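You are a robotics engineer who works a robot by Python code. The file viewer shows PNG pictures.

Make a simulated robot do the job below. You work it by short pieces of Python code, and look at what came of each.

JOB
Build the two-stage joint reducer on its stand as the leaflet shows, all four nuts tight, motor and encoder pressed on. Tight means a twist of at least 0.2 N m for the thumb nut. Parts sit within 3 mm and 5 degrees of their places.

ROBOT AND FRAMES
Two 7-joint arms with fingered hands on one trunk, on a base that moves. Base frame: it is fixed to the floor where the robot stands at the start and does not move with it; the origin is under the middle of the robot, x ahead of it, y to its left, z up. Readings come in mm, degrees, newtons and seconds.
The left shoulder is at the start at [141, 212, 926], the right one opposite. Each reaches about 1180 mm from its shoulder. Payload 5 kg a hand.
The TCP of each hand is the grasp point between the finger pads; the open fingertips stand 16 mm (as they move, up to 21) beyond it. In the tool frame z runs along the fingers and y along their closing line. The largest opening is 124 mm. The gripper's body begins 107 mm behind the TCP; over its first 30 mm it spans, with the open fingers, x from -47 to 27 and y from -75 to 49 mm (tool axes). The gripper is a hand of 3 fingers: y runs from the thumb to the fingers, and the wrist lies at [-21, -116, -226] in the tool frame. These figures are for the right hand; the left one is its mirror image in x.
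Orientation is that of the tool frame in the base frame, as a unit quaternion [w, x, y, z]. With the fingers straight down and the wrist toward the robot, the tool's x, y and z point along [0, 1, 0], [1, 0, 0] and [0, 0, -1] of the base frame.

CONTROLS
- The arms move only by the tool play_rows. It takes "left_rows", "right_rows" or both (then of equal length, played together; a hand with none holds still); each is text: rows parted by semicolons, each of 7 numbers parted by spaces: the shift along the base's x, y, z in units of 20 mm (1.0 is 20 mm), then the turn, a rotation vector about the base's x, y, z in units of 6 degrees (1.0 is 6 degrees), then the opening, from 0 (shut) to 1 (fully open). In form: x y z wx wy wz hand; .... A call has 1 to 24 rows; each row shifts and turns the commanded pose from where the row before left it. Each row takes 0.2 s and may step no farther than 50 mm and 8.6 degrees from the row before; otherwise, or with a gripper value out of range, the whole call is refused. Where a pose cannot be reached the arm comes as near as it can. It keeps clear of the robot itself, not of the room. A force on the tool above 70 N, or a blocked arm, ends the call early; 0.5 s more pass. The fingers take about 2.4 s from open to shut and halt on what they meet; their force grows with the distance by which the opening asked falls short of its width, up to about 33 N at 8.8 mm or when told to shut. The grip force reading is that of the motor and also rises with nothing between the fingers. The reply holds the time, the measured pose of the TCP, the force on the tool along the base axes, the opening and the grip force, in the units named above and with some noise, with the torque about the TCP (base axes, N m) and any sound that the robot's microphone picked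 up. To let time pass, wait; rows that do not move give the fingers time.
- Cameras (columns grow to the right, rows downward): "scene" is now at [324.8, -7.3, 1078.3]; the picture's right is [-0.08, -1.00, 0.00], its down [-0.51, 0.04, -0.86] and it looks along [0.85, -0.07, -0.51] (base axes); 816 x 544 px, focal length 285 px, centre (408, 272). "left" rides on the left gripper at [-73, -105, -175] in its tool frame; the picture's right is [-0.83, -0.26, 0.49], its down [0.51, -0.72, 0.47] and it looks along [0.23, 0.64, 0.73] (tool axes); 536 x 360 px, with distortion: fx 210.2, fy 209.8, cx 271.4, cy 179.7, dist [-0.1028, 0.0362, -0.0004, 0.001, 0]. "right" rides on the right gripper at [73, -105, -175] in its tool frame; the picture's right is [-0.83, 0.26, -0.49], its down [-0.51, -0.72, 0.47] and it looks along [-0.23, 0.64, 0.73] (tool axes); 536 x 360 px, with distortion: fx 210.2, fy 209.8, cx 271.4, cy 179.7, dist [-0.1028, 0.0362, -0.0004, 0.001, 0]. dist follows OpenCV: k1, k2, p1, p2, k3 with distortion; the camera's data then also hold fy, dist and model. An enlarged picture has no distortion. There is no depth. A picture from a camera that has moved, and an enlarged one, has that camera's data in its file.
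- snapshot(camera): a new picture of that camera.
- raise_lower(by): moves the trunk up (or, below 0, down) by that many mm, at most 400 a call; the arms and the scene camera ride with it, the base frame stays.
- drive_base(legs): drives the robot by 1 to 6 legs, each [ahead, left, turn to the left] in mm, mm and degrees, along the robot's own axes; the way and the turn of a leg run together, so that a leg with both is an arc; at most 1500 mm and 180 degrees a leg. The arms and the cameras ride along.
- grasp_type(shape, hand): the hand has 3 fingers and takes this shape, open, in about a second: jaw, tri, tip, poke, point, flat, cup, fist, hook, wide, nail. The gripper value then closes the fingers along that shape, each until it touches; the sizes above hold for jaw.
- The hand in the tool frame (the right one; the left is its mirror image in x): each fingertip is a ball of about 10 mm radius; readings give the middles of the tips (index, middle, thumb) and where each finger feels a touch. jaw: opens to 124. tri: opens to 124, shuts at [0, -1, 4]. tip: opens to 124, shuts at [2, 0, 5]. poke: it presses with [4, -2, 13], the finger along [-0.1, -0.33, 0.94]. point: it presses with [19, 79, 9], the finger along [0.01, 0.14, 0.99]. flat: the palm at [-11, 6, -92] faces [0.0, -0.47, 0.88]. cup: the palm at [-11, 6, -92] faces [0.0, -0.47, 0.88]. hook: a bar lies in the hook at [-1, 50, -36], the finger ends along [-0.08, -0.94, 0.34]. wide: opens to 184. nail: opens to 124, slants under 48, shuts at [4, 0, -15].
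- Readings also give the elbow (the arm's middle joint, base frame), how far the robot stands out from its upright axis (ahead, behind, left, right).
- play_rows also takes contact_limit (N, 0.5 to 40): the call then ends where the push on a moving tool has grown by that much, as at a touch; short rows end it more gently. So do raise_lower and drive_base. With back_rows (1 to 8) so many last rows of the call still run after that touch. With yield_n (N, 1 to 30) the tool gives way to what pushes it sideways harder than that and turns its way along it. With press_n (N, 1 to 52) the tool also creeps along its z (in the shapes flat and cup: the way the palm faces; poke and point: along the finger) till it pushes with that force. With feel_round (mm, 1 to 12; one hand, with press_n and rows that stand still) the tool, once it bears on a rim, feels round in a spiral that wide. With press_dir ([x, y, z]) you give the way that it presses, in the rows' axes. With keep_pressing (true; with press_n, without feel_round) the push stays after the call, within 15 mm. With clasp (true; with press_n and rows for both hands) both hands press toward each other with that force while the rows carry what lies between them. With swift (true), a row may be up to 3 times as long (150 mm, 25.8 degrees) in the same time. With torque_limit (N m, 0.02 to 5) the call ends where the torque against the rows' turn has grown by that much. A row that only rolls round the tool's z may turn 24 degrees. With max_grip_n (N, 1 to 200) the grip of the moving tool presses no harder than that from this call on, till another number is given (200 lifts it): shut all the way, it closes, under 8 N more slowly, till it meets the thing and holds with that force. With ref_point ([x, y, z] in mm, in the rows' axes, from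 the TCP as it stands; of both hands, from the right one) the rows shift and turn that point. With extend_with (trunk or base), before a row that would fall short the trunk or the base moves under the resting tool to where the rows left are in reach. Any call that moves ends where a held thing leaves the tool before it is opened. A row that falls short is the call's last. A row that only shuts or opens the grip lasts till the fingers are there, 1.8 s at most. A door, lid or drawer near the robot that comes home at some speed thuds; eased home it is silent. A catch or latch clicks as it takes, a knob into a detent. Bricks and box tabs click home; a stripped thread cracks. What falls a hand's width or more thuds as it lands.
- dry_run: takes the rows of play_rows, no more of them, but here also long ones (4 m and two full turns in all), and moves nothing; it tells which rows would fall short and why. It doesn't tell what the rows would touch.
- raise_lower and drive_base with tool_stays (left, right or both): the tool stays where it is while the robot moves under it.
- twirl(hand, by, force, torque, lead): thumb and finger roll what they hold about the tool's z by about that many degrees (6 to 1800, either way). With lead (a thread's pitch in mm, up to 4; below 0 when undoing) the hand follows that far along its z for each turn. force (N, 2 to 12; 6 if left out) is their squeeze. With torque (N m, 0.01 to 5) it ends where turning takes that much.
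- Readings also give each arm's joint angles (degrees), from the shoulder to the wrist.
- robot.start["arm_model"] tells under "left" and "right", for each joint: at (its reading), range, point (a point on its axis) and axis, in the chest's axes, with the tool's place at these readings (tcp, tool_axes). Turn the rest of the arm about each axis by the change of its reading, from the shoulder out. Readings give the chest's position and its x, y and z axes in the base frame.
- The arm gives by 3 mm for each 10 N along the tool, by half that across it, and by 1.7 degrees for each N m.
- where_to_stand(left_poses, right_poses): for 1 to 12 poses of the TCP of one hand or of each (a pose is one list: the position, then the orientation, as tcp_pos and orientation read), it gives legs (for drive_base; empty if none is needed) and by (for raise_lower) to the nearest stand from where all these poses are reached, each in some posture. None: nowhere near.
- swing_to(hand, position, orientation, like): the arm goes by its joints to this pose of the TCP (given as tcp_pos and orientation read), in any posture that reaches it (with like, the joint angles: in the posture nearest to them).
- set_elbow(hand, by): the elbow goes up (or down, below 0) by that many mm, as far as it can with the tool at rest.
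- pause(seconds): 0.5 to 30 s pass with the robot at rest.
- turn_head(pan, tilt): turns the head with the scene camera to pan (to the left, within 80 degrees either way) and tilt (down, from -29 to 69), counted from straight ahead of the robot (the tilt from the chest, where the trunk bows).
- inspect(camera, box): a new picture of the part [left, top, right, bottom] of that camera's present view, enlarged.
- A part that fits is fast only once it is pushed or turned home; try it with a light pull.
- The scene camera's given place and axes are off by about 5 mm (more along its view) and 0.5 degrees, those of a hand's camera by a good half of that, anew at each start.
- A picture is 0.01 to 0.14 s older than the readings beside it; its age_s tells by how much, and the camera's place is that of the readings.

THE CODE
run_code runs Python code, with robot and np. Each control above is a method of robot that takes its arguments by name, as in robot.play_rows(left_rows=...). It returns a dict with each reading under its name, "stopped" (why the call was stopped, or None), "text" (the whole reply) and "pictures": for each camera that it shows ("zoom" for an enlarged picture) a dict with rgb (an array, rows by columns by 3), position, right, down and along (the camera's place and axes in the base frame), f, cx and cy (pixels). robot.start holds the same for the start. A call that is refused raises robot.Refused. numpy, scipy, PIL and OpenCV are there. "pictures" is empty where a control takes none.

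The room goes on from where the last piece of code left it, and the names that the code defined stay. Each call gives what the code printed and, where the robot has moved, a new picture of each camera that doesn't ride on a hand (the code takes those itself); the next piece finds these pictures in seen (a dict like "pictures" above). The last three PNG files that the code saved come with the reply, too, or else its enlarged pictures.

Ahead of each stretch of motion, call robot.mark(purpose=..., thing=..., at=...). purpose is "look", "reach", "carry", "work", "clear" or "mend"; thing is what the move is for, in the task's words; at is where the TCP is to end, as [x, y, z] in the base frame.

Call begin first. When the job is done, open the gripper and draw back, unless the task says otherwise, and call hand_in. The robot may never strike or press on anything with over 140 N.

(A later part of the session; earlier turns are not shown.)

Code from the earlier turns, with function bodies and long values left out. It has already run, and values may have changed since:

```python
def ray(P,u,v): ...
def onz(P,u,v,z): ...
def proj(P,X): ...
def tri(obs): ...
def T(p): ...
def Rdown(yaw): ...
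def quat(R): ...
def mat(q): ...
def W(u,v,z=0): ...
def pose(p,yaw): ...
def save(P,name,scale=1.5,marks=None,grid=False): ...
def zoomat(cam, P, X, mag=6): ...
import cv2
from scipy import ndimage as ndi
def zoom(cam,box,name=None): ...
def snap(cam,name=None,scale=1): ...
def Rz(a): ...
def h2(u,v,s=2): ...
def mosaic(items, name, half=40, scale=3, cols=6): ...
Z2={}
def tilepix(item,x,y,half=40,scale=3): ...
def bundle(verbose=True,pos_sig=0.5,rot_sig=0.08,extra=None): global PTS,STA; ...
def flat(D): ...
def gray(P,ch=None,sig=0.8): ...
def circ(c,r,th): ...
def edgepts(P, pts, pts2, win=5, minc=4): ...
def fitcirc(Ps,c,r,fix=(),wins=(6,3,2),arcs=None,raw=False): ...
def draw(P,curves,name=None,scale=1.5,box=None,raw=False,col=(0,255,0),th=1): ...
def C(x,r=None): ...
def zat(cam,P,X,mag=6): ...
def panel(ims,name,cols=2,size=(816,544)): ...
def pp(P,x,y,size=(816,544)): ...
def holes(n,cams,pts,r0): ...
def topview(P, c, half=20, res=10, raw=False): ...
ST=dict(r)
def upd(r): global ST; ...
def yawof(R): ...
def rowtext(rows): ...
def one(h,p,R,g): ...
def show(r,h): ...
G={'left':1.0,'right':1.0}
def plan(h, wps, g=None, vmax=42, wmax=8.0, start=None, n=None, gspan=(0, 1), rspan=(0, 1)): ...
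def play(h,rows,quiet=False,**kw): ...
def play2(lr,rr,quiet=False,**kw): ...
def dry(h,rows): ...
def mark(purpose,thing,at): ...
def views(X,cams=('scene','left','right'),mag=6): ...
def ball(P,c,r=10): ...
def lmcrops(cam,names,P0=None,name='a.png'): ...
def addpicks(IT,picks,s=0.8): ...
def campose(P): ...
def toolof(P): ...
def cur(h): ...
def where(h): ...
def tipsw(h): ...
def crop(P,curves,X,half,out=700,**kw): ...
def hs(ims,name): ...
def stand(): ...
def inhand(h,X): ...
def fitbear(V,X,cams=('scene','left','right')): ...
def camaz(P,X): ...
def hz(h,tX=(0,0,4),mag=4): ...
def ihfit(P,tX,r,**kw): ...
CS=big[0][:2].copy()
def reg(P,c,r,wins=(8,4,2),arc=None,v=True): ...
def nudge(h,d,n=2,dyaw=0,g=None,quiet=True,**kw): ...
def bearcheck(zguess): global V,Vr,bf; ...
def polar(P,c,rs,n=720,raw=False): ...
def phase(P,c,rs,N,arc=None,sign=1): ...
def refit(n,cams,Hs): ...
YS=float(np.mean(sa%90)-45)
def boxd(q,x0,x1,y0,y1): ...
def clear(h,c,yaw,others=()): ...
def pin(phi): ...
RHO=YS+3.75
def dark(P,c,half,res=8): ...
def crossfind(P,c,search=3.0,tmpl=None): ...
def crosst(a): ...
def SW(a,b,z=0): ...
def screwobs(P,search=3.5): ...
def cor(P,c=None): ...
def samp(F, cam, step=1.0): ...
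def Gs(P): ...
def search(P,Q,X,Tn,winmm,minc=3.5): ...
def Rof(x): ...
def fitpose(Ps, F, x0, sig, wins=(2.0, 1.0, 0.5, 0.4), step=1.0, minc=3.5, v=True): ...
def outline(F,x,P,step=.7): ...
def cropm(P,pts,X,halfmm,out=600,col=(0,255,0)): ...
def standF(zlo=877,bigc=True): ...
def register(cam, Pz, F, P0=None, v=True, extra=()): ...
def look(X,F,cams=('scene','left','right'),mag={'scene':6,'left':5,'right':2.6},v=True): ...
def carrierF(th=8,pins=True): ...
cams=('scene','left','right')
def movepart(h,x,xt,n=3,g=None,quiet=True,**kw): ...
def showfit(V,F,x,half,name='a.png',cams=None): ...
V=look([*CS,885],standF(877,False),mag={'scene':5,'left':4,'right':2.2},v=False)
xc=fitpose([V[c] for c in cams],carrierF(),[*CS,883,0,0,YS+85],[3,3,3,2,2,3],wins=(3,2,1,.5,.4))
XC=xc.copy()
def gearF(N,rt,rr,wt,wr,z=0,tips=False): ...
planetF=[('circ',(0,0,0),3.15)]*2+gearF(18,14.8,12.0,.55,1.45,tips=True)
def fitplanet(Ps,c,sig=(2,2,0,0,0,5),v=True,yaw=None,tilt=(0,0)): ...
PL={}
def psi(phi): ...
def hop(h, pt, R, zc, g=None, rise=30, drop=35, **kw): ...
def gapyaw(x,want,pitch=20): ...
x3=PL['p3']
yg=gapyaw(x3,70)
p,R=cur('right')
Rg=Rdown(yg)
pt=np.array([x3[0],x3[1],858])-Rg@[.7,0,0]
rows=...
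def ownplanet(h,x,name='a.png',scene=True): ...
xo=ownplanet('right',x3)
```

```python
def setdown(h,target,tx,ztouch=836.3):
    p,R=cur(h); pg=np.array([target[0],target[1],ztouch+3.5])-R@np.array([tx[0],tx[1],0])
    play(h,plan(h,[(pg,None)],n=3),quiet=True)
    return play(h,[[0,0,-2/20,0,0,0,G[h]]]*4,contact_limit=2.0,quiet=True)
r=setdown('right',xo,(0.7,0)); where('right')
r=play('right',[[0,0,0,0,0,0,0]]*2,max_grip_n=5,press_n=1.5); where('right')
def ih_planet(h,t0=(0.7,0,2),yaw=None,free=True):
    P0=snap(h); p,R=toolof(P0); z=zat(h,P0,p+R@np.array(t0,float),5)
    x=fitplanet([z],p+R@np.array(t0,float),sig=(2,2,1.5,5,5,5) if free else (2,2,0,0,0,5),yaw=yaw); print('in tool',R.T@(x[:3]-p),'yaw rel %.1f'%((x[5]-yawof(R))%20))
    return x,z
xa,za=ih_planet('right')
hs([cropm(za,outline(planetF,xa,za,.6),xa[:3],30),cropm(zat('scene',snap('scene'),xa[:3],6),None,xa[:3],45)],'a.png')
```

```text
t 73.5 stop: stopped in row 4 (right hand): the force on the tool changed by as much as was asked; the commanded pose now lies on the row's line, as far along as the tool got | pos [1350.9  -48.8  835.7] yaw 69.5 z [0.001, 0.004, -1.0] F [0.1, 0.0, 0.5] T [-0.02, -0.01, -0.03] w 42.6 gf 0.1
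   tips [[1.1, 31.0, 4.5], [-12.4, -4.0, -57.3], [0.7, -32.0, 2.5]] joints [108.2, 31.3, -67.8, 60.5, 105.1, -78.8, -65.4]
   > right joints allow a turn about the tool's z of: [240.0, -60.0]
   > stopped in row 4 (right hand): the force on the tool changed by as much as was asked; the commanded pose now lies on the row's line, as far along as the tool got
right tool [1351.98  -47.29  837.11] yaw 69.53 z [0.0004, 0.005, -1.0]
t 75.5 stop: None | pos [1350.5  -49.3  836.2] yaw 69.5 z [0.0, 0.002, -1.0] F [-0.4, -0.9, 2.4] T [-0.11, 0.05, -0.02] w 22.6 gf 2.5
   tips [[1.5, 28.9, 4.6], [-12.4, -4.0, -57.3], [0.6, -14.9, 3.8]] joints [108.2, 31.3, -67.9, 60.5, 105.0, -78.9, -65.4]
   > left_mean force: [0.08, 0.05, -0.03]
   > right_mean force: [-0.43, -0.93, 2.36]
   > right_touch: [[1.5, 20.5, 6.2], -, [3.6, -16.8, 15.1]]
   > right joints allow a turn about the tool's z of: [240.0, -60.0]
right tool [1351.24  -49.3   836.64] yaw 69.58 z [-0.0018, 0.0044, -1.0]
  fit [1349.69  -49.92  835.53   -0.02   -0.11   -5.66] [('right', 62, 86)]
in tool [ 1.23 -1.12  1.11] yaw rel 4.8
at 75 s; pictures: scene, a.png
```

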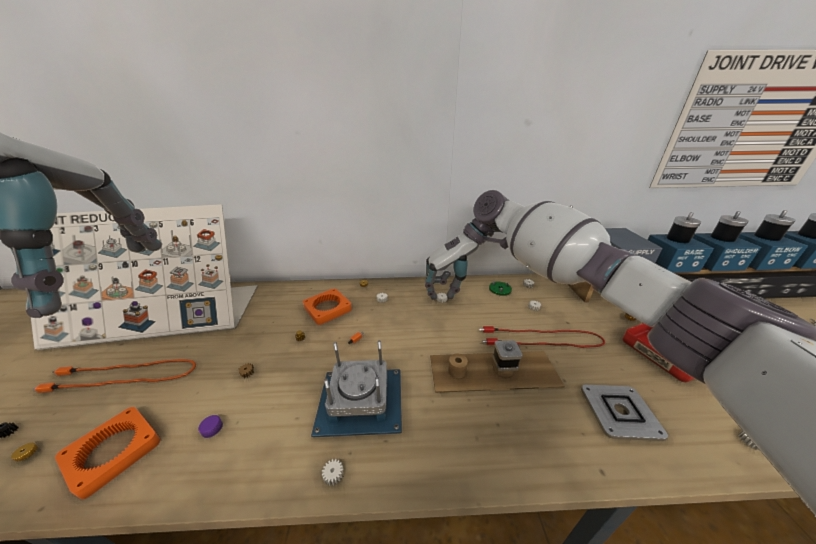

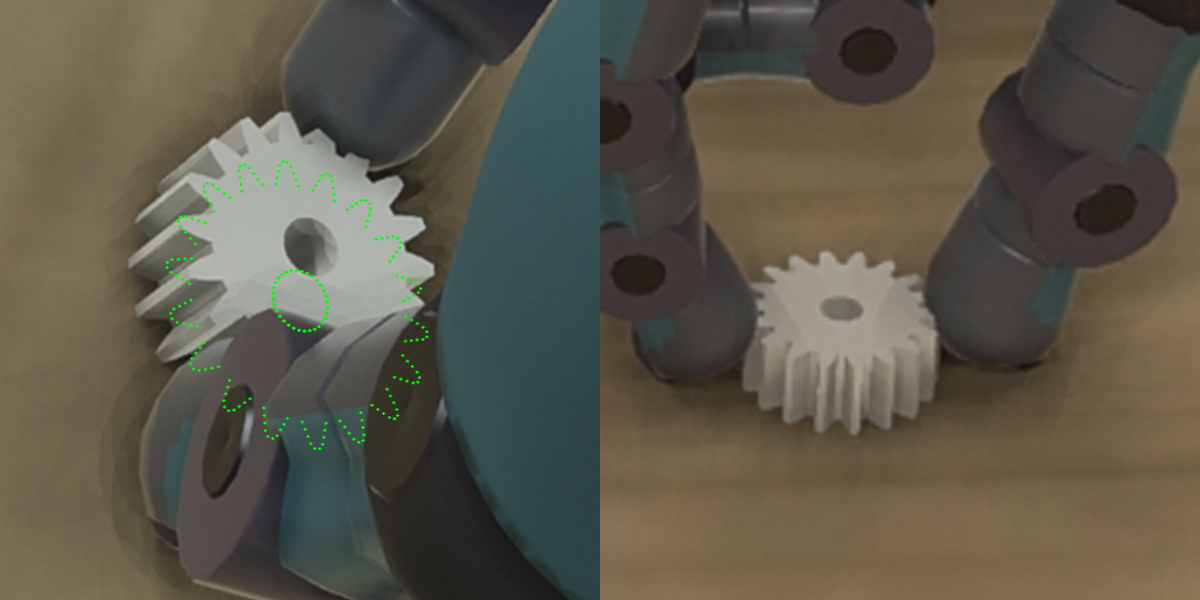

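```python
mark('carry','planet gear',[*pin(62.84),900])
r=play('right',[[0,0,v/20,0,0,0,0] for v in (0.7,1,2,3,4)])
def findplanet(P,c,rng=9):
    # coarse search for the white disc with its hole, in the plane through c
    t=topview(P,c,15+rng,4).astype(np.float32); w=t.min(2)
    n=int(2*15*4)+1; g=(np.arange(n)-(n-1)/2)/4; rr=np.hypot(*np.meshgrid(g,g))
    k=np.where(rr<2.8,-1/np.sum(rr<2.8),0)*1.0+np.where((rr>3.6)&(rr<7.5),1/np.sum((rr>3.6)&(rr<7.5)),0)*1.6+np.where((rr>=7.5)&(rr<11.5),.6/np.sum((rr>=7.5)&(rr<11.5)),0)
    m=cv2.matchTemplate(w,k.astype(np.float32),cv2.TM_CCORR); _,_,_,(j,i)=cv2.minMaxLoc(m)
    return np.array(c)+[-(i-(m.shape[0]-1)/2)/4,-(j-(m.shape[1]-1)/2)/4,0]
def ih_planet(h,t0=(0.7,0,2),yaw=None,free=True):
    P0=snap(h); p,R=toolof(P0); c=p+R@np.array(t0,float); z=zat(h,P0,c,4.5); c=findplanet(z,c)
    x=fitplanet([z],c,sig=(2,2,0,0,0,5),yaw=yaw,v=False)
    if free: x=fitpose([z],planetF,x,(2,2,1.5,5,5,5),wins=(.7,.5,.4),step=.5)
    print('in tool',R.T@(x[:3]-p),'yaw rel %.1f'%((x[5]-yawof(R))%20))
    return x,z
xa,za=ih_planet('right',(0.7,3,2))
hs([cropm(za,outline(planetF,xa,za,.6),xa[:3],30),cropm(zat('scene',snap('scene'),xa[:3],6),None,xa[:3],45)],'a.png')
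```

```text
t 77.0 stop: None | pos [1350.1  -49.1  846. ] yaw 69.5 z [0.001, 0.004, -1.0] F [-0.3, -1.0, -0.5] T [0.0, -0.02, 0.01] w 23.4 gf 4.7
   tips [[0.5, 26.6, 5.1], [-13.3, -3.6, -68.2], [0.8, -15.0, 2.7]] joints [108.6, 31.4, -67.4, 60.9, 105.0, -79.4, -64.8]
   > right_touch: [[0.2, 19.9, 6.5], -, [1.0, -6.3, 5.3]]
   > right joints allow a turn about the tool's z of: [240.0, -60.0]
  fit [1351.49  -42.01  844.31   -0.64    0.04    0.42] [('right', 201, 217)]
in tool [1.56 5.61 1.69] yaw rel 11.0
at 77 s; pictures: scene, a.png
```

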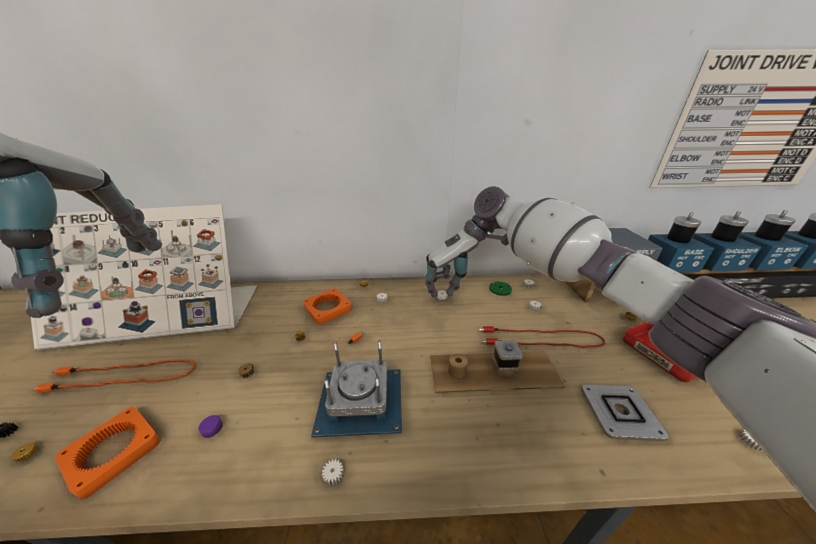

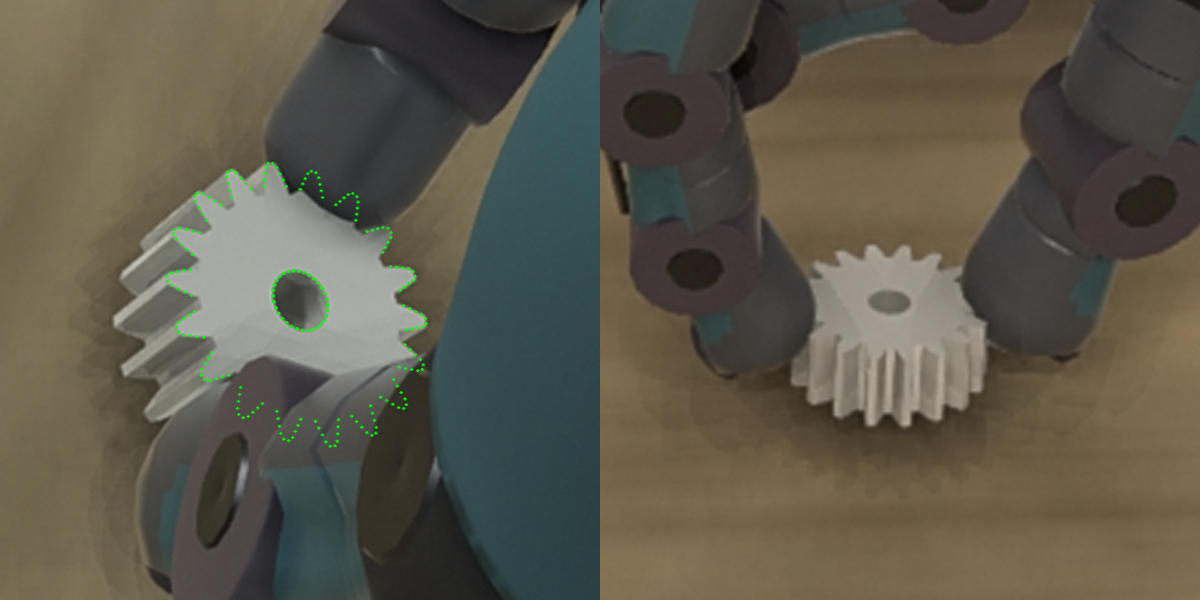

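```python
r=upd(robot.pause(seconds=1.0)); show(r,'right')
xa,za=ih_planet('right',(1.5,5.6,1.7))
```

```text
t 78.0 stop: None | pos [1350.2  -49.1  846.1] yaw 69.5 z [0.001, 0.004, -1.0] F [-0.1, 0.0, -0.5] T [0.02, 0.0, 0.03] w 23.5 gf 5.0
   tips [[0.5, 26.6, 5.1], [-12.9, -3.2, -68.6], [-0.4, -15.4, 3.4]] joints [108.6, 31.4, -67.4, 60.9, 105.0, -79.4, -64.8]
   > left_mean force: [-0.02, -0.03, 0.31]
   > right_mean force: [-0.11, 0.13, -0.34]
   > right_touch: [[1.4, 20.0, 5.5], -, [1.1, -5.4, 4.8]]
  fit [1351.45  -42.14  844.4    -0.74    0.01    0.34] [('right', 204, 224)]
in tool [1.58 5.55 1.61] yaw rel 10.9
at 78 s; pictures: scene, 494_zoom.png
```

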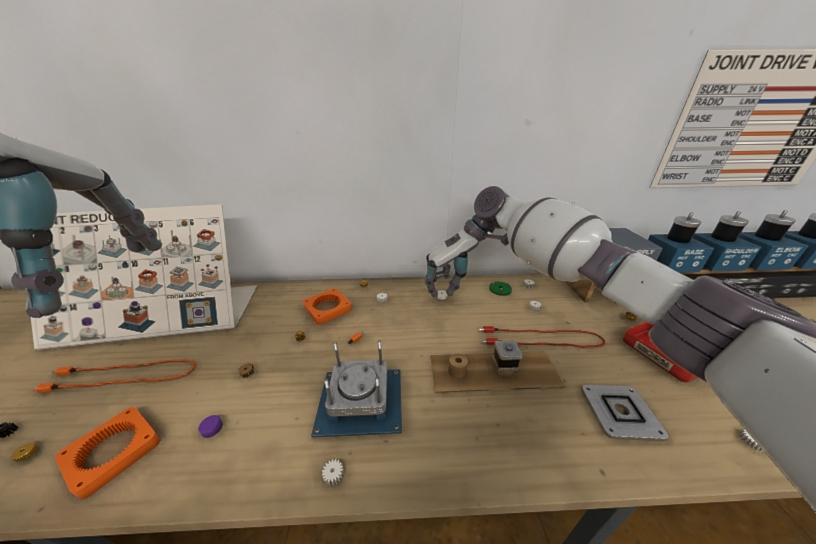

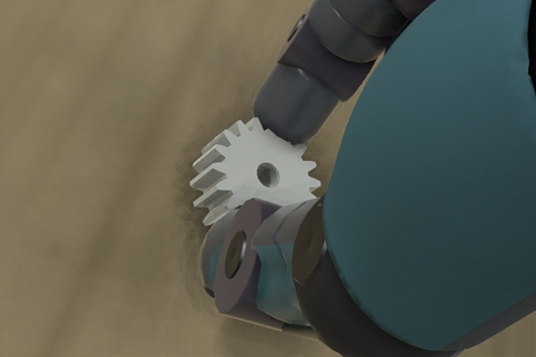

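```python
def pinxy(xc,k): return xc[:2]+22.45*np.array([np.cos(np.radians(xc[5]+120*k)),np.sin(np.radians(xc[5]+120*k))])
def carryto(h,x,xt,zc,vmax=36,**kw):
    p,R=cur(h); D=Rof(xt)@Rof(x).T; pn=np.array(xt[:3])+D@(p-x[:3])
    rows=hop(h,pn,D@R,zc,vmax=vmax,**kw); print('rows',len(rows),'to',pn,'yaw %.1f'%yawof(D@R))
    assert dry(h,rows)
    return play(h,rows,quiet=True)
def near(a,want,m): return want+((a-want+m/2)%m-m/2)
p,R=cur('right'); yt=near(psi(XC[5]),xa[5]+(76-yawof(R)),20)
xt=np.array([*pinxy(XC,0),910,0,0,yt])
r=carryto('right',xa,xt,962,rspan=(.1,.8))
def meas_planet(h,xt,zc,Fc,xc0,Fs,mag=None,cs=('scene','left','right')):
    global V
    mag=mag or {'scene':6,'left':5 if h=='right' else 3,'right':3 if h=='right' else 5}
    V=look([*(xt[:2]+CS)/2,xt[2]-12],Fs,cams=cs,mag=mag,v=False)
    xc=fitpose([V[c] for c in cs],Fc,xc0,[.5,.5,.2,0,0,3],wins=(1.5,.8,.4))
    c=findplanet(V[h],xt[:3],5); x=fitplanet([V[h]],c,yaw=xt[5],v=False)
    x=fitpose([V[c] for c in cs],planetF,x,(2,2,2,3,3,5),wins=(1.2,.8,.5,.4),step=.5)
    hs([cropm(V[c],np.vstack([outline(planetF,x,V[c]),outline(Fc,xc,V[c],1.5)]),[*(xt[:2]+CS)/2,xt[2]-12],45) for c in cs],'a.png')
    return x,xc
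x,xc=meas_planet('right',xt,883,carrierF(),XC,standF(877,False))
bot=lambda x,h:x[:3]-Rof(x)[:,2]*h
print('off',bot(x,12)[:2]-pinxy(xc,0),'bottom z',bot(x,12)[2])
```

```text
rows 21 to [1153.81  266.84  911.51] yaw 75.1
  fit [1143.36  252.72  883.23    0.12    0.04   62.74] [('scene', 258, 300), ('left', 165, 245), ('right', 218, 304)]
  fit [1154.48  273.1   911.33   -1.46    0.29    4.12] [('scene', 224, 242), ('left', 85, 132), ('right', 193, 225)]
off [0.78 0.11] bottom z 899.329351732985
at 82 s; pictures: scene, a.png
```

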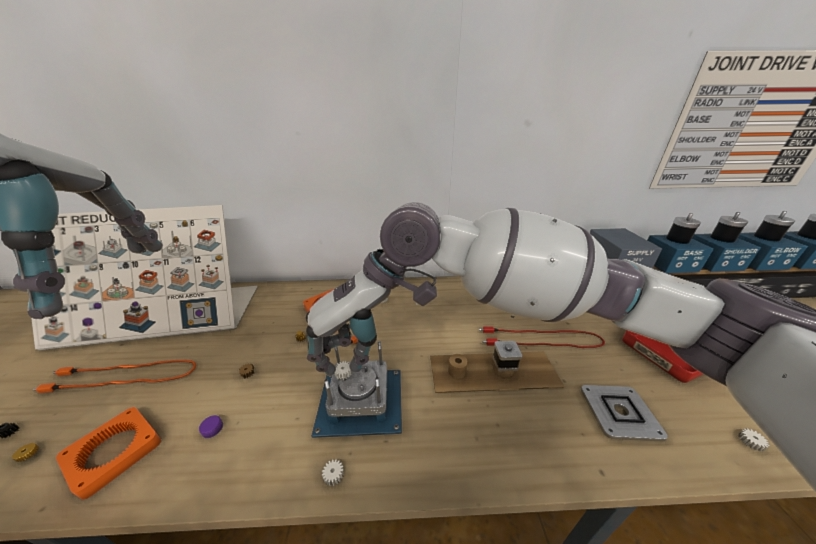

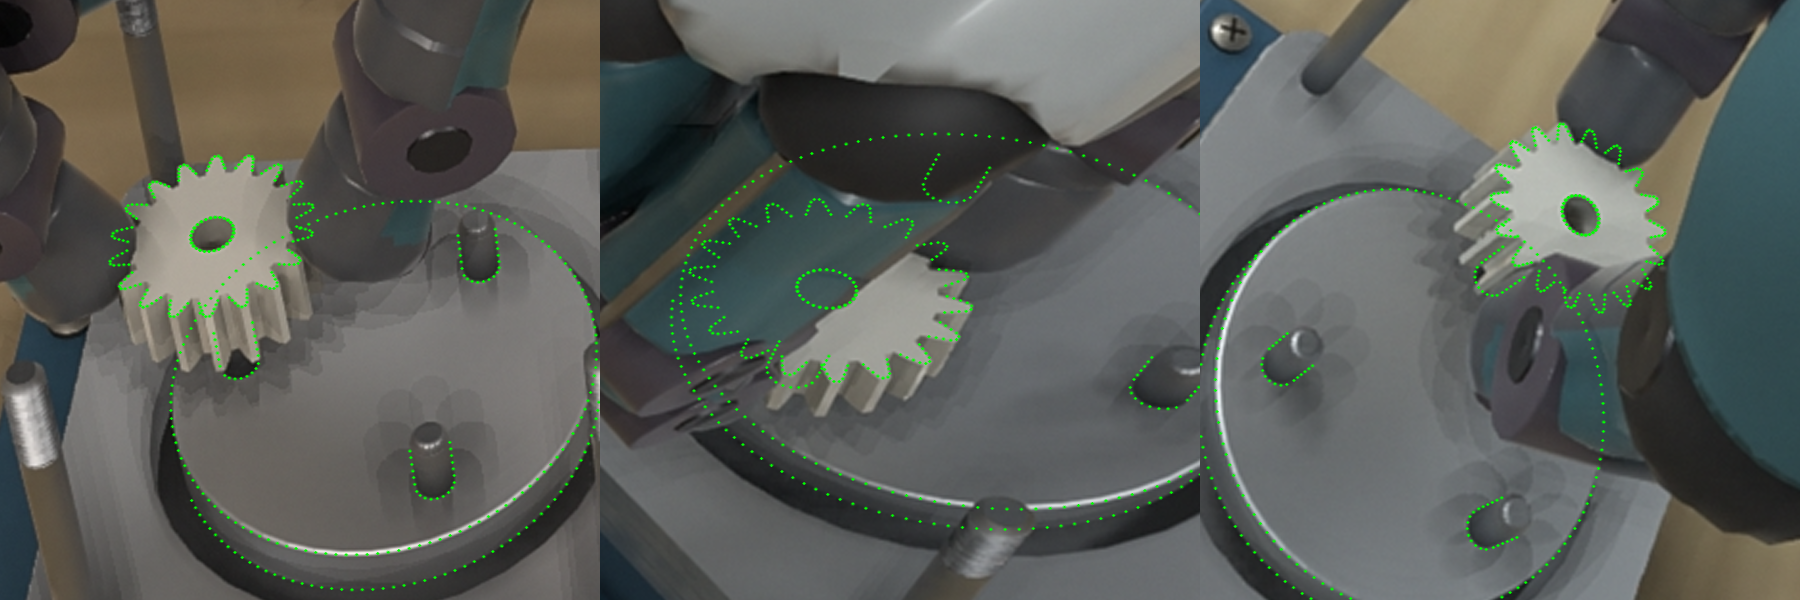

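```python
xt=np.array([*(pinxy(xc,0)+[.15,0]),907,0,0,near(psi(xc[5]),x[5],20)])
r=movepart('right',x,xt,n=2)
r=nudge('right',[0,0,-10.5],n=6,contact_limit=2.0,quiet=False)
p,R=where('right'); xt[2]=p[2]-0.5
x,xc=meas_planet('right',xt,883,carrierF(),xc,standF(877,False))
print('off',bot(x,12)[:2]-pinxy(xc,0),'bottom z',bot(x,12)[2])
```

```text
t 85.0 stop: stopped in row 6 (right hand): the force on the tool changed by as much as was asked; the commanded pose now lies on the row's line, as far along as the tool got | pos [1152.9  264.9  896.5] yaw 77.1 z [0.001, 0.042, -0.999] F [0.1, -0.3, 0.4] T [0.01, 0.01, 0.0] w 24.5 gf 4.6
   tips [[0.5, 26.6, 5.1], [-12.9, -3.2, -68.6], [1.4, -15.8, 3.3]] joints [106.5, 34.3, -71.6, 111.9, 95.8, -66.8, -24.2]
   > right_touch: [[0.6, 19.8, 5.8], -, [1.4, -7.2, 5.0]]
   > right joints allow a turn about the tool's z of: [170.0, -160.0]
   > stopped in row 6 (right hand): the force on the tool changed by as much as was asked; the commanded pose now lies on the row's line, as far along as the tool got
right tool [1153.13  264.95  896.02] yaw 77.17 z [-0.002, 0.0424, -0.9991]
  fit [1143.94  253.51  883.22    0.12    0.04   63.2 ] [('scene', 206, 271), ('left', 152, 235), ('right', 228, 293)]
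  fit [1154.08  272.96  896.26    0.29   -0.04    6.55] [('scene', 231, 244), ('left', 76, 109), ('right', 203, 225)]
off [ 0.03 -0.53] bottom z 884.2634679575483
at 85 s; pictures: scene, a.png
```

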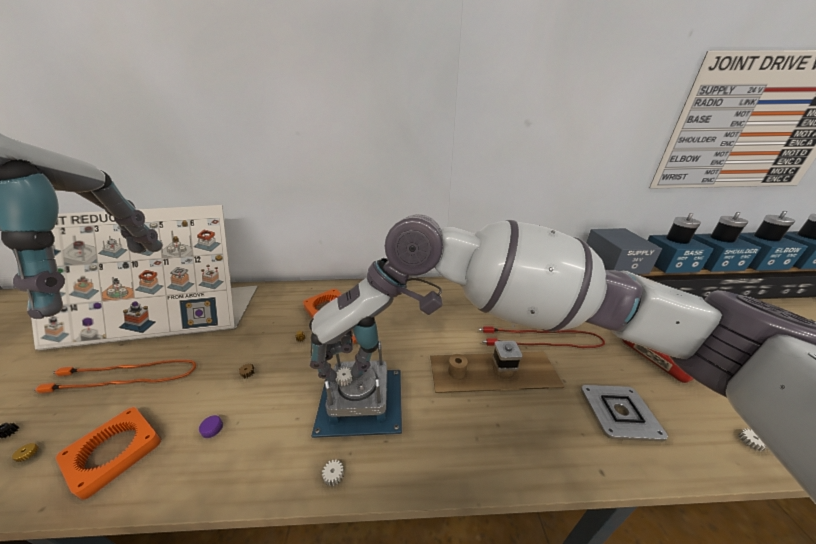

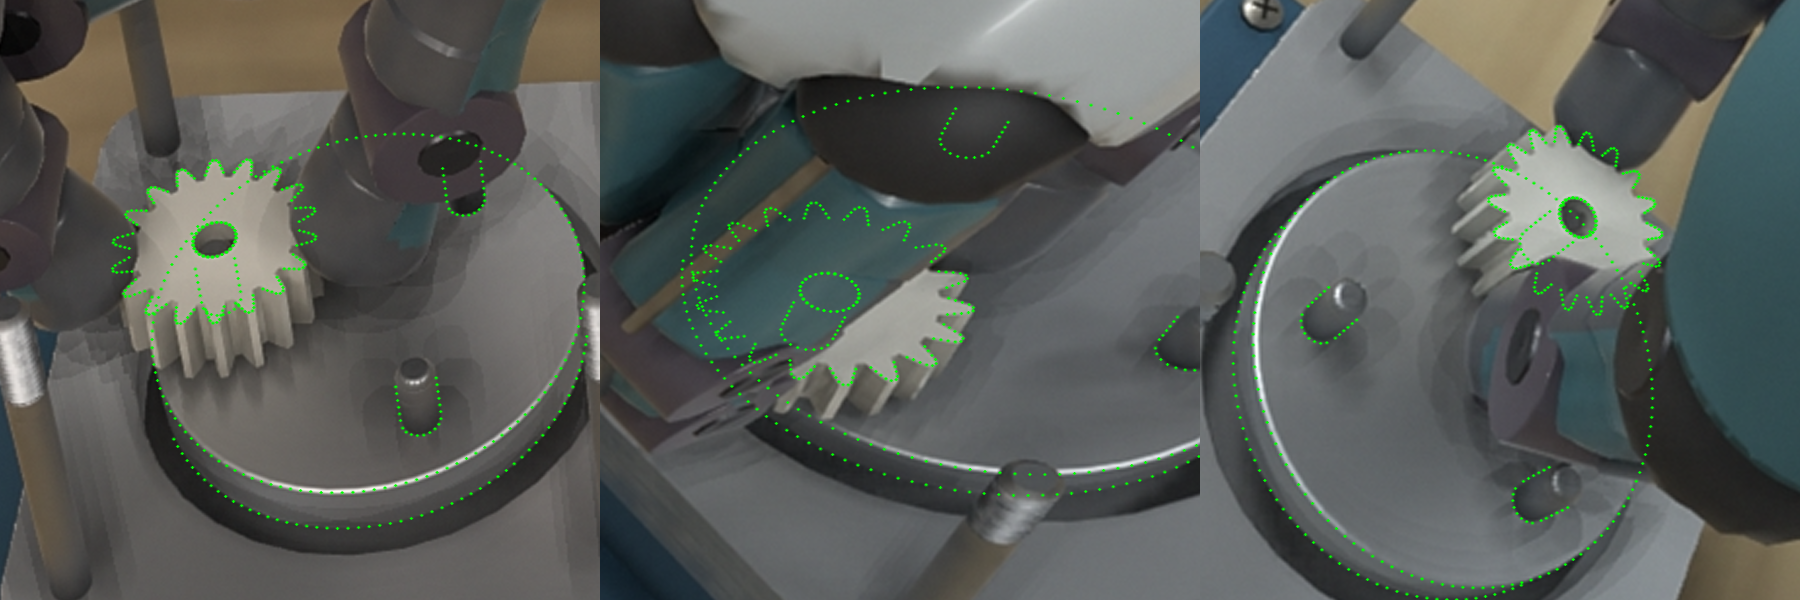

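```python
mark('clear','planet gear',[1153,265,925])
r=play('right',[[0,0,.04,0,0,0,39/124],[0,0,0,0,0,0,39/124],[0,0,0,0,0,0,39/124],[0,0,.2,0,0,0,39/124],[0,0,.5,0,0,0,39/124],[0,0,.7,0,0,0,39/124]])
xt[2]=895.2
x,xc=meas_planet('right',xt,883,carrierF(),xc,standF(877,False))
print('off',bot(x,12)[:2]-pinxy(xc,0),'bottom z',bot(x,12)[2],psi(xc[5]))
```

```text
t 87.5 stop: None | pos [1152.7  265.4  926.9] yaw 77.1 z [0.001, 0.042, -0.999] F [0.4, 0.2, 0.6] T [-0.03, 0.0, 0.0] w 38.8 gf 0.1
   tips [[1.1, 29.5, 4.6], [-13.9, -5.7, -56.9], [-0.3, -29.8, 4.5]] joints [108.3, 33.8, -70.0, 111.9, 97.4, -68.7, -22.9]
   > right joints allow a turn about the tool's z of: [210.0, -160.0]
  fit [1143.79  252.56  883.14    0.12    0.04   64.42] [('scene', 209, 269), ('left', 160, 219), ('right', 185, 256)]
  fit [1152.18  273.11  895.16    1.65    2.01    1.34] [('scene', 138, 215), ('left', 103, 163), ('right', 135, 253)]
off [-1.72  0.65] bottom z 883.1683480711623 3.416004079665761
at 88 s; pictures: scene, a.png
```

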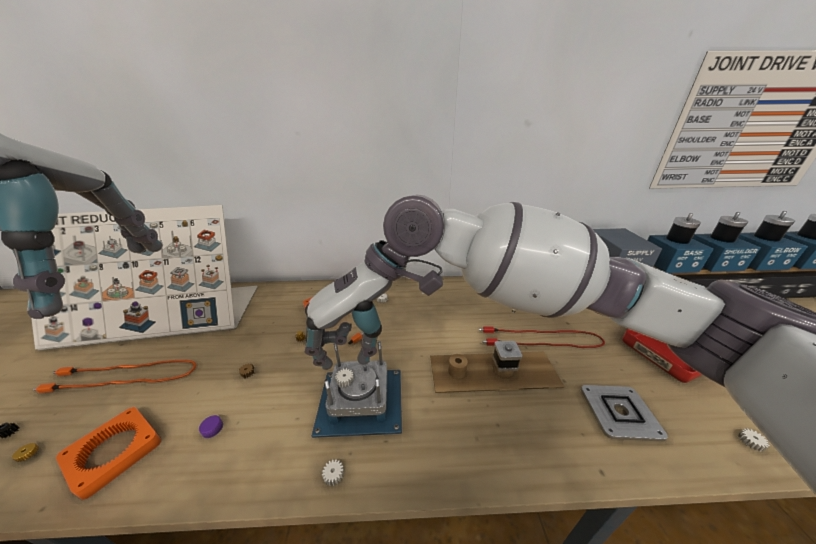

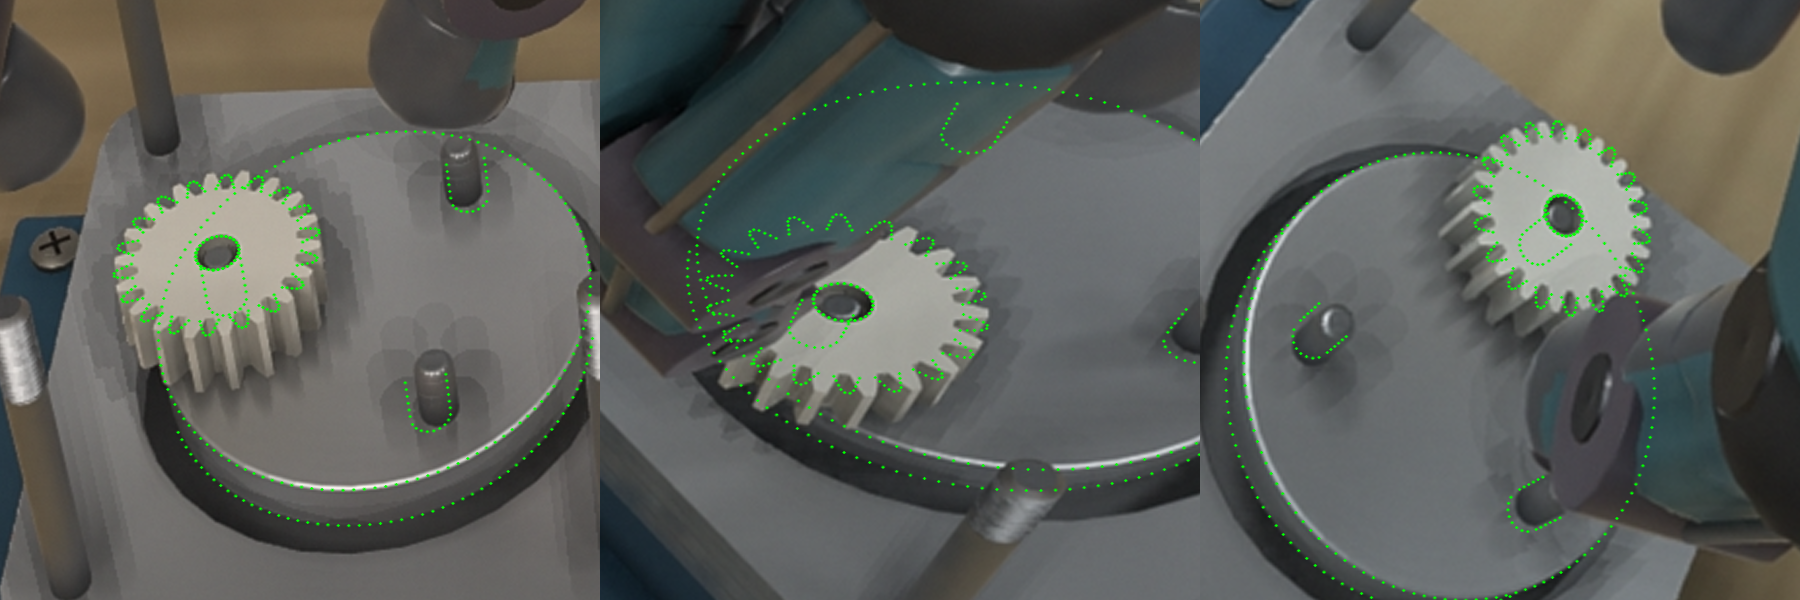

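```python
def score(Ps,F,x,wn=.35,step=1.0):
    s=0; R=Rof(x)
    for P in Ps:
        Q=cor(P); A,Tn=samp(F,R.T@(Q['position']-x[:3]),step); X=A@R.T+x[:3]
        p=np.atleast_2d(proj(Q,X)); t=np.atleast_2d(proj(Q,X+.05*Tn@R.T))-p; t/=np.linalg.norm(t,axis=1)[:,None]+1e-12; n=np.c_[t[:,1],-t[:,0]]
        G_=Gs(P); d=max(wn*Q['f']/np.median((X-Q['position'])@Q['along']),1)
        g=lambda q:np.stack([ndi.map_coordinates(G_[...,k],[q[:,1],q[:,0]],order=1,mode='nearest') for k in range(3)],-1)
        s+=np.sqrt(np.linalg.norm(g(p+d*n)-g(p-d*n),axis=1)).sum()
    return s
def scanyaw(Ps,F,x,span,st=1.0):
    ys=x[5]+np.arange(-span,span+.01,st); sc=[score(Ps,F,np.r_[x[:5],y],step=.6) for y in ys]; return np.r_[x[:5],ys[int(np.argmax(sc))]]
def fitcarrier(Ps,Fc,xc0,span=12,v=True):
    pinsF=[f for f in Fc if f[0]=='cyl' or (f[0]=='circ' and f[2]<5)]
    x=fitpose(Ps,[f for f in Fc if f not in pinsF] if False else Fc[:2],xc0,[.6,.6,.2,0,0,0],wins=(1.2,.6),v=False)
    x=scanyaw(Ps,pinsF,x,span); return fitpose(Ps,Fc,x,[.4,.4,.2,0,0,2],wins=(.8,.5,.4),v=v)
def meas_planet(h,xt,zc,Fc,xc0,Fs,mag=None,cs=('scene','left','right'),held=True,span=10):
    global V
    mag=mag or {'scene':6,'left':5 if h=='right' else 3,'right':3 if h=='right' else 5}
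    ctr=[*(xt[:2]+CS)/2,xt[2]-12]
    V=look(ctr,Fs,cams=cs,mag=mag,v=False); Ps=[V[c] for c in cs]
    xc=fitcarrier(Ps,Fc,xc0,span)
    c=findplanet(V[h],xt[:3],5); x=fitpose([V[h]],[('circ',(0,0,0),3.15)],[*c,0,0,xt[5]],[2,2,0,0,0,0],wins=(1.5,.6),step=.5,v=False)
    x=scanyaw([V[h]],planetF,x,10)
    x=fitpose(Ps,planetF,x,(2,2,2,3,3,5),wins=(1.2,.8,.5,.4),step=.5)
    hs([cropm(V[c],np.vstack([outline(planetF,x,V[c]),outline(Fc,xc,V[c],1.5)]),ctr,45) for c in cs],'a.png')
    return x,xc
x,xc=meas_planet('right',xt,883,carrierF(),xc,standF(877,False))
print('off',bot(x,12)[:2]-pinxy(xc,0),'bottom z',bot(x,12)[2],'psi wanted',psi(xc[5]))
X1=x.copy()
for h,ph,ys,oth in [('left',xc[5]+120,range(-84,-40,4),[xc[5]]),('right',xc[5]+240,range(8,44,4),[xc[5],xc[5]+120])]:
    print(h,ph,[(y,np.round(clear(h,pin(ph),y,[pin(o) for o in oth]),1).tolist()) for y in ys])
```

```text
fit [1143.75  252.55  883.2     0.12    0.04   67.79] [('scene', 248, 302), ('left', 163, 222), ('right', 220, 276)]
  fit [1152.11  273.09  895.27   -0.15   -0.48   10.51] [('scene', 280, 294), ('left', 190, 214), ('right', 280, 292)]
off [-0.02 -0.28] bottom z 883.272565178878 psi wanted 17.78886089030898
left 187.7940377848087 [(-84, [-2.7, 9.0]), (-80, [-2.7, 10.8]), (-76, [-1.8, 12.7]), (-72, [1.8, 14.5]), (-68, [5.3, 16.3]), (-64, [6.1, 18.1]), (-60, [5.6, 19.8]), (-56, [6.3, 21.5]), (-52, [6.8, 22.9]), (-48, [7.0, 21.3]), (-44, [6.9, 19.6])]
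right 307.79403778480867 [(8, [5.1, -4.6]), (12, [5.2, -2.7]), (16, [5.2, -0.8]), (20, [5.0, 1.2]), (24, [4.5, 3.1]), (28, [1.0, 5.1]), (32, [-2.6, 7.0]), (36, [-2.7, 9.0]), (40, [-2.7, 8.8])]
at 88 s; pictures: a.png
```

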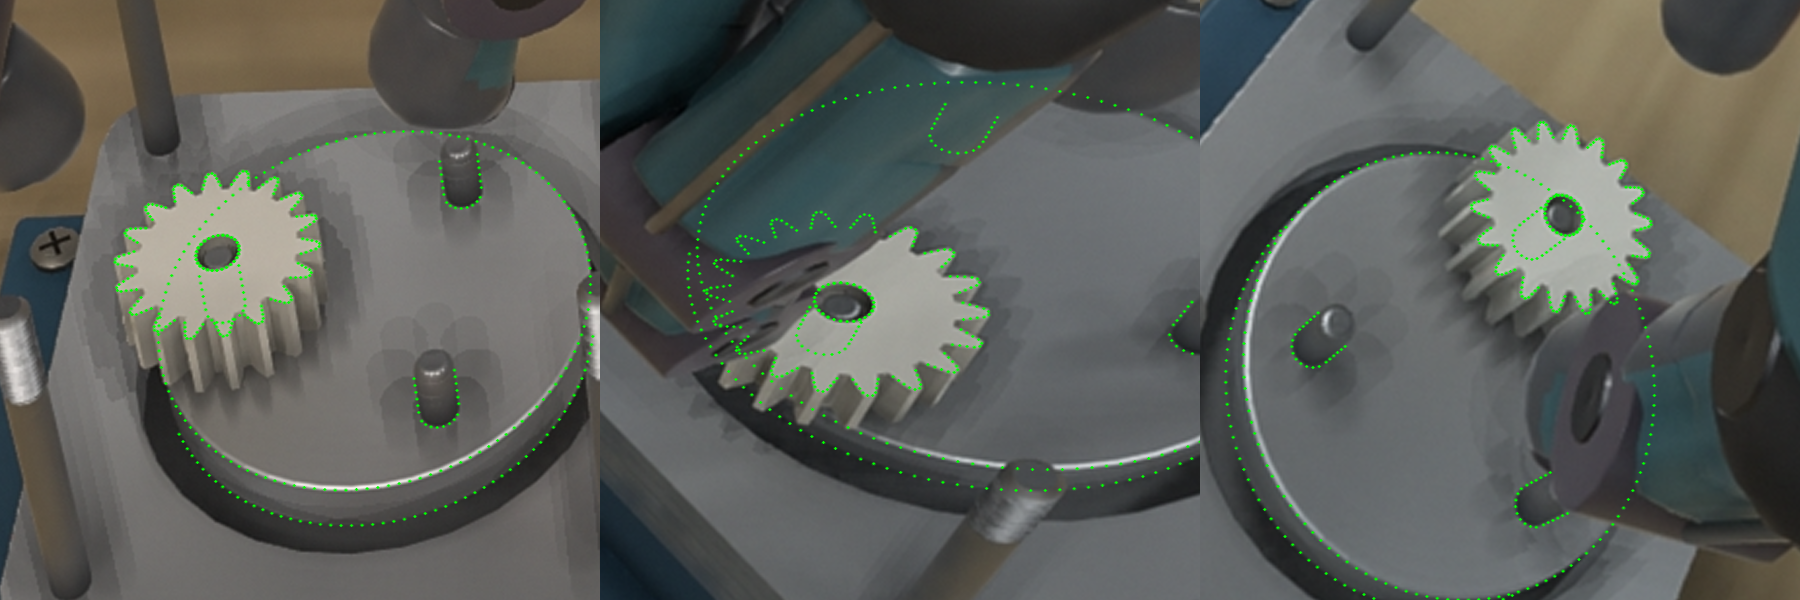

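```python
x1,x2=PL['p1'],PL['p2']
mark('reach','planet gears',[x1[0],x1[1],837])
r=upd(robot.grasp_type(shape='tip',hand='left')); G['left']=1.0
RgL=Rdown(gapyaw(x1,-62)); RgR=Rdown(gapyaw(x2,26))
ptL=np.array([x1[0],x1[1],860])-RgL@[-.7,0,0]; ptR=np.array([x2[0],x2[1],860])-RgR@[.7,0,0]
p,R=cur('right')
rr=plan('right',[(p+[0,0,22],None),(p+[30,-20,40],None),(p+[140,-85,40],None),(ptR+[-25,12,60],None),(ptR+[0,0,25],None),(ptR,RgR)],g=40/124,rspan=(.15,.9))
pl,Rl=cur('left')
lr=plan('left',[(pl+[-70,-50,-50],None),(ptL+[10,35,130],None),(ptL+[0,0,40],None),(ptL,RgL)],g=40/124,gspan=(0,.75),rspan=(0,.8),n=len(rr)+3)
print(len(lr),len(rr),np.abs(lr[:,:3]).max()*20)
if dry('left',lr) and dry('right',rr): r=play2(lr,rr)
xo=ownplanet('left',x1)
```

```text
16 13 33.69763640284134
DRY left hand would fall short: row 7, 8, 9, 10, 11, 12, 13, 14 (row 7: joint 4 at its end (1 is at the shoulder); short by 9.0 mm and 1.0 degrees; the last pose is in reach with the trunk moved by 100.0 mm; with extend_with the robot looks for a place from which the rows are in reach)
  fit [1042.91  325.64  835.52    0.      0.      7.88] [('left', 255, 274)]
in tool [-244.52 -109.28  291.1 ] tool [1228.75  518.65 1126.52] yaw -19.90
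at 90 s; pictures: scene, a.png
```

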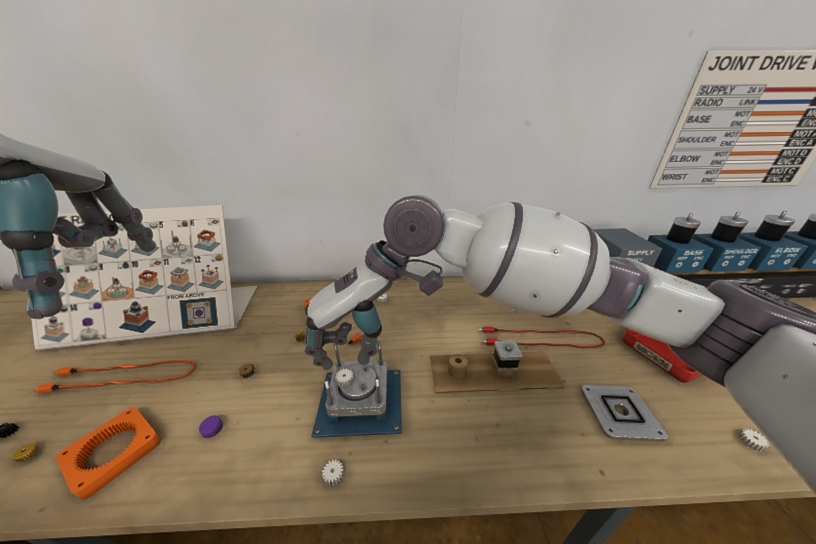

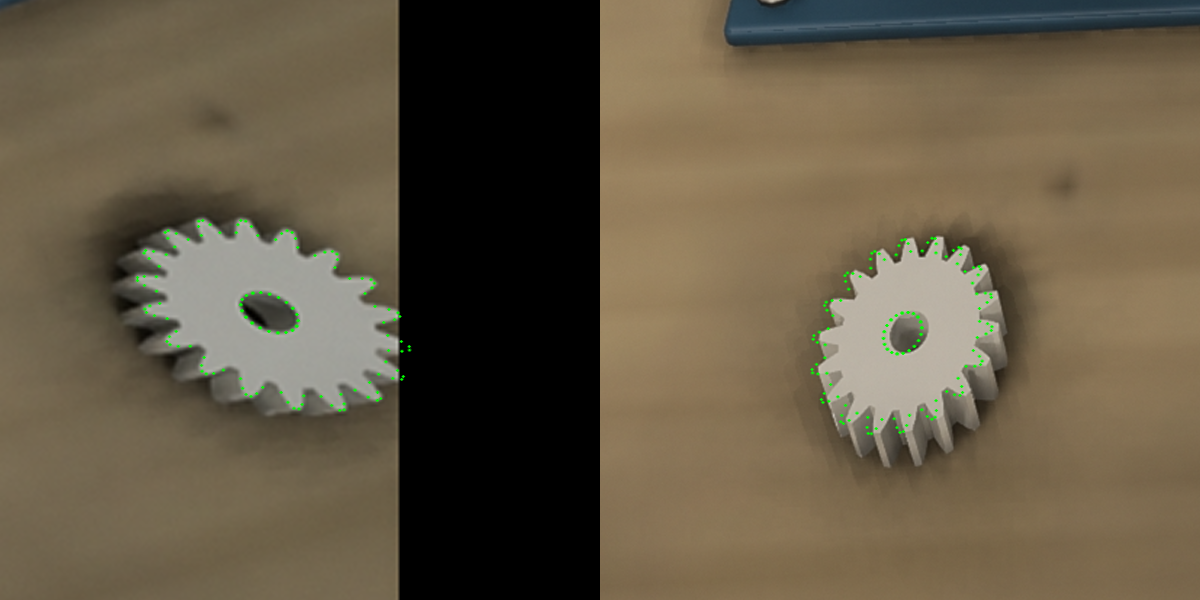

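```python
for y in (-82,-102,-122):
    RgL=Rdown(gapyaw(x1,y)); ptL=np.array([x1[0],x1[1],860])-RgL@[-.7,0,0]
    lr=plan('left',[(pl+[-60,-60,-50],None),(ptL+[25,20,130],None),(ptL+[0,0,40],None),(ptL,RgL)],g=40/124,gspan=(0,.75),rspan=(0,.8))
    a=plan('left',[(ptL-[0,0,25],RgL)],start=(ptL,RgL),n=1)
    b=plan('left',[(ptL+[0,0,60],None),(ptL+[40,-35,100],None),([*pin(188),950],None),([*pin(188),896],Rdown(-60))],start=(ptL-[0,0,25],RgL),rspan=(.3,.9))
    print(y,len(lr),dry('left',np.vstack([lr,a,b])))
```

```text
-82 15 True
-102 18 True
-122 22 True
at 93 s; pictures: scene
```

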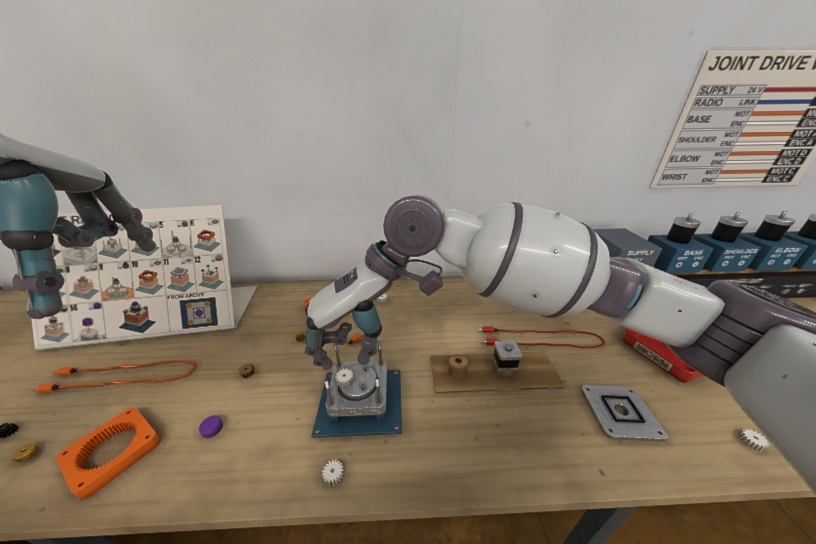

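```python
RgL=Rdown(gapyaw(x1,-82)); ptL=np.array([x1[0],x1[1],860])-RgL@[-.7,0,0]
lr=plan('left',[(pl+[-60,-60,-50],None),(ptL+[25,20,130],None),(ptL+[0,0,40],None),(ptL,RgL)],g=40/124,gspan=(0,.75),rspan=(0,.8),n=17)
r=play2(lr,rr)
xo=ownplanet('left',x1)
IT=lmcrops('left',['sBR','sFR','sBL','sFL','brass','worn','nutB','p4','p5'],name='b.png')
```

```text
t 98.4 stop: None | pos [1044.9  324.4  860.2] yaw -82.0 z [0.004, 0.0, -1.0] F [0.0, -0.5, 0.2] T [0.0, -0.01, -0.04] w 39.6 gf 0.0
   tips [[-0.3, 28.4, 5.5], [12.9, -3.3, -57.1], [-0.5, -30.8, 4.6]] joints [101.8, 64.4, -75.3, 143.5, 69.5, -59.0, 18.0]
   > left joints allow a turn about the tool's z of: [210.0, 0.0]
   > right joints allow a turn about the tool's z of: [160.0, -80.0]
t 98.4 stop: None | pos [1422.3  108.1  860.4] yaw 26.1 z [0.002, -0.004, -1.0] F [-0.1, 0.2, 0.0] T [0.03, -0.02, 0.02] w 38.8 gf 0.1
   tips [[1.1, 29.5, 4.6], [-13.9, -5.7, -56.9], [-0.3, -29.8, 4.5]] joints [111.3, 25.7, -76.0, 76.6, 75.0, -58.6, 3.3]
   > left joints allow a turn about the tool's z of: [210.0, 0.0]
   > right joints allow a turn about the tool's z of: [160.0, -80.0]
  fit [1042.83  322.59  835.52    0.      0.      7.89] [('left', 272, 284)]
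in tool [-0.29  2.39 24.73] tool [1042.71  324.97  860.25] yaw -82.10
at 98 s; pictures: scene, a.png, b.png
```

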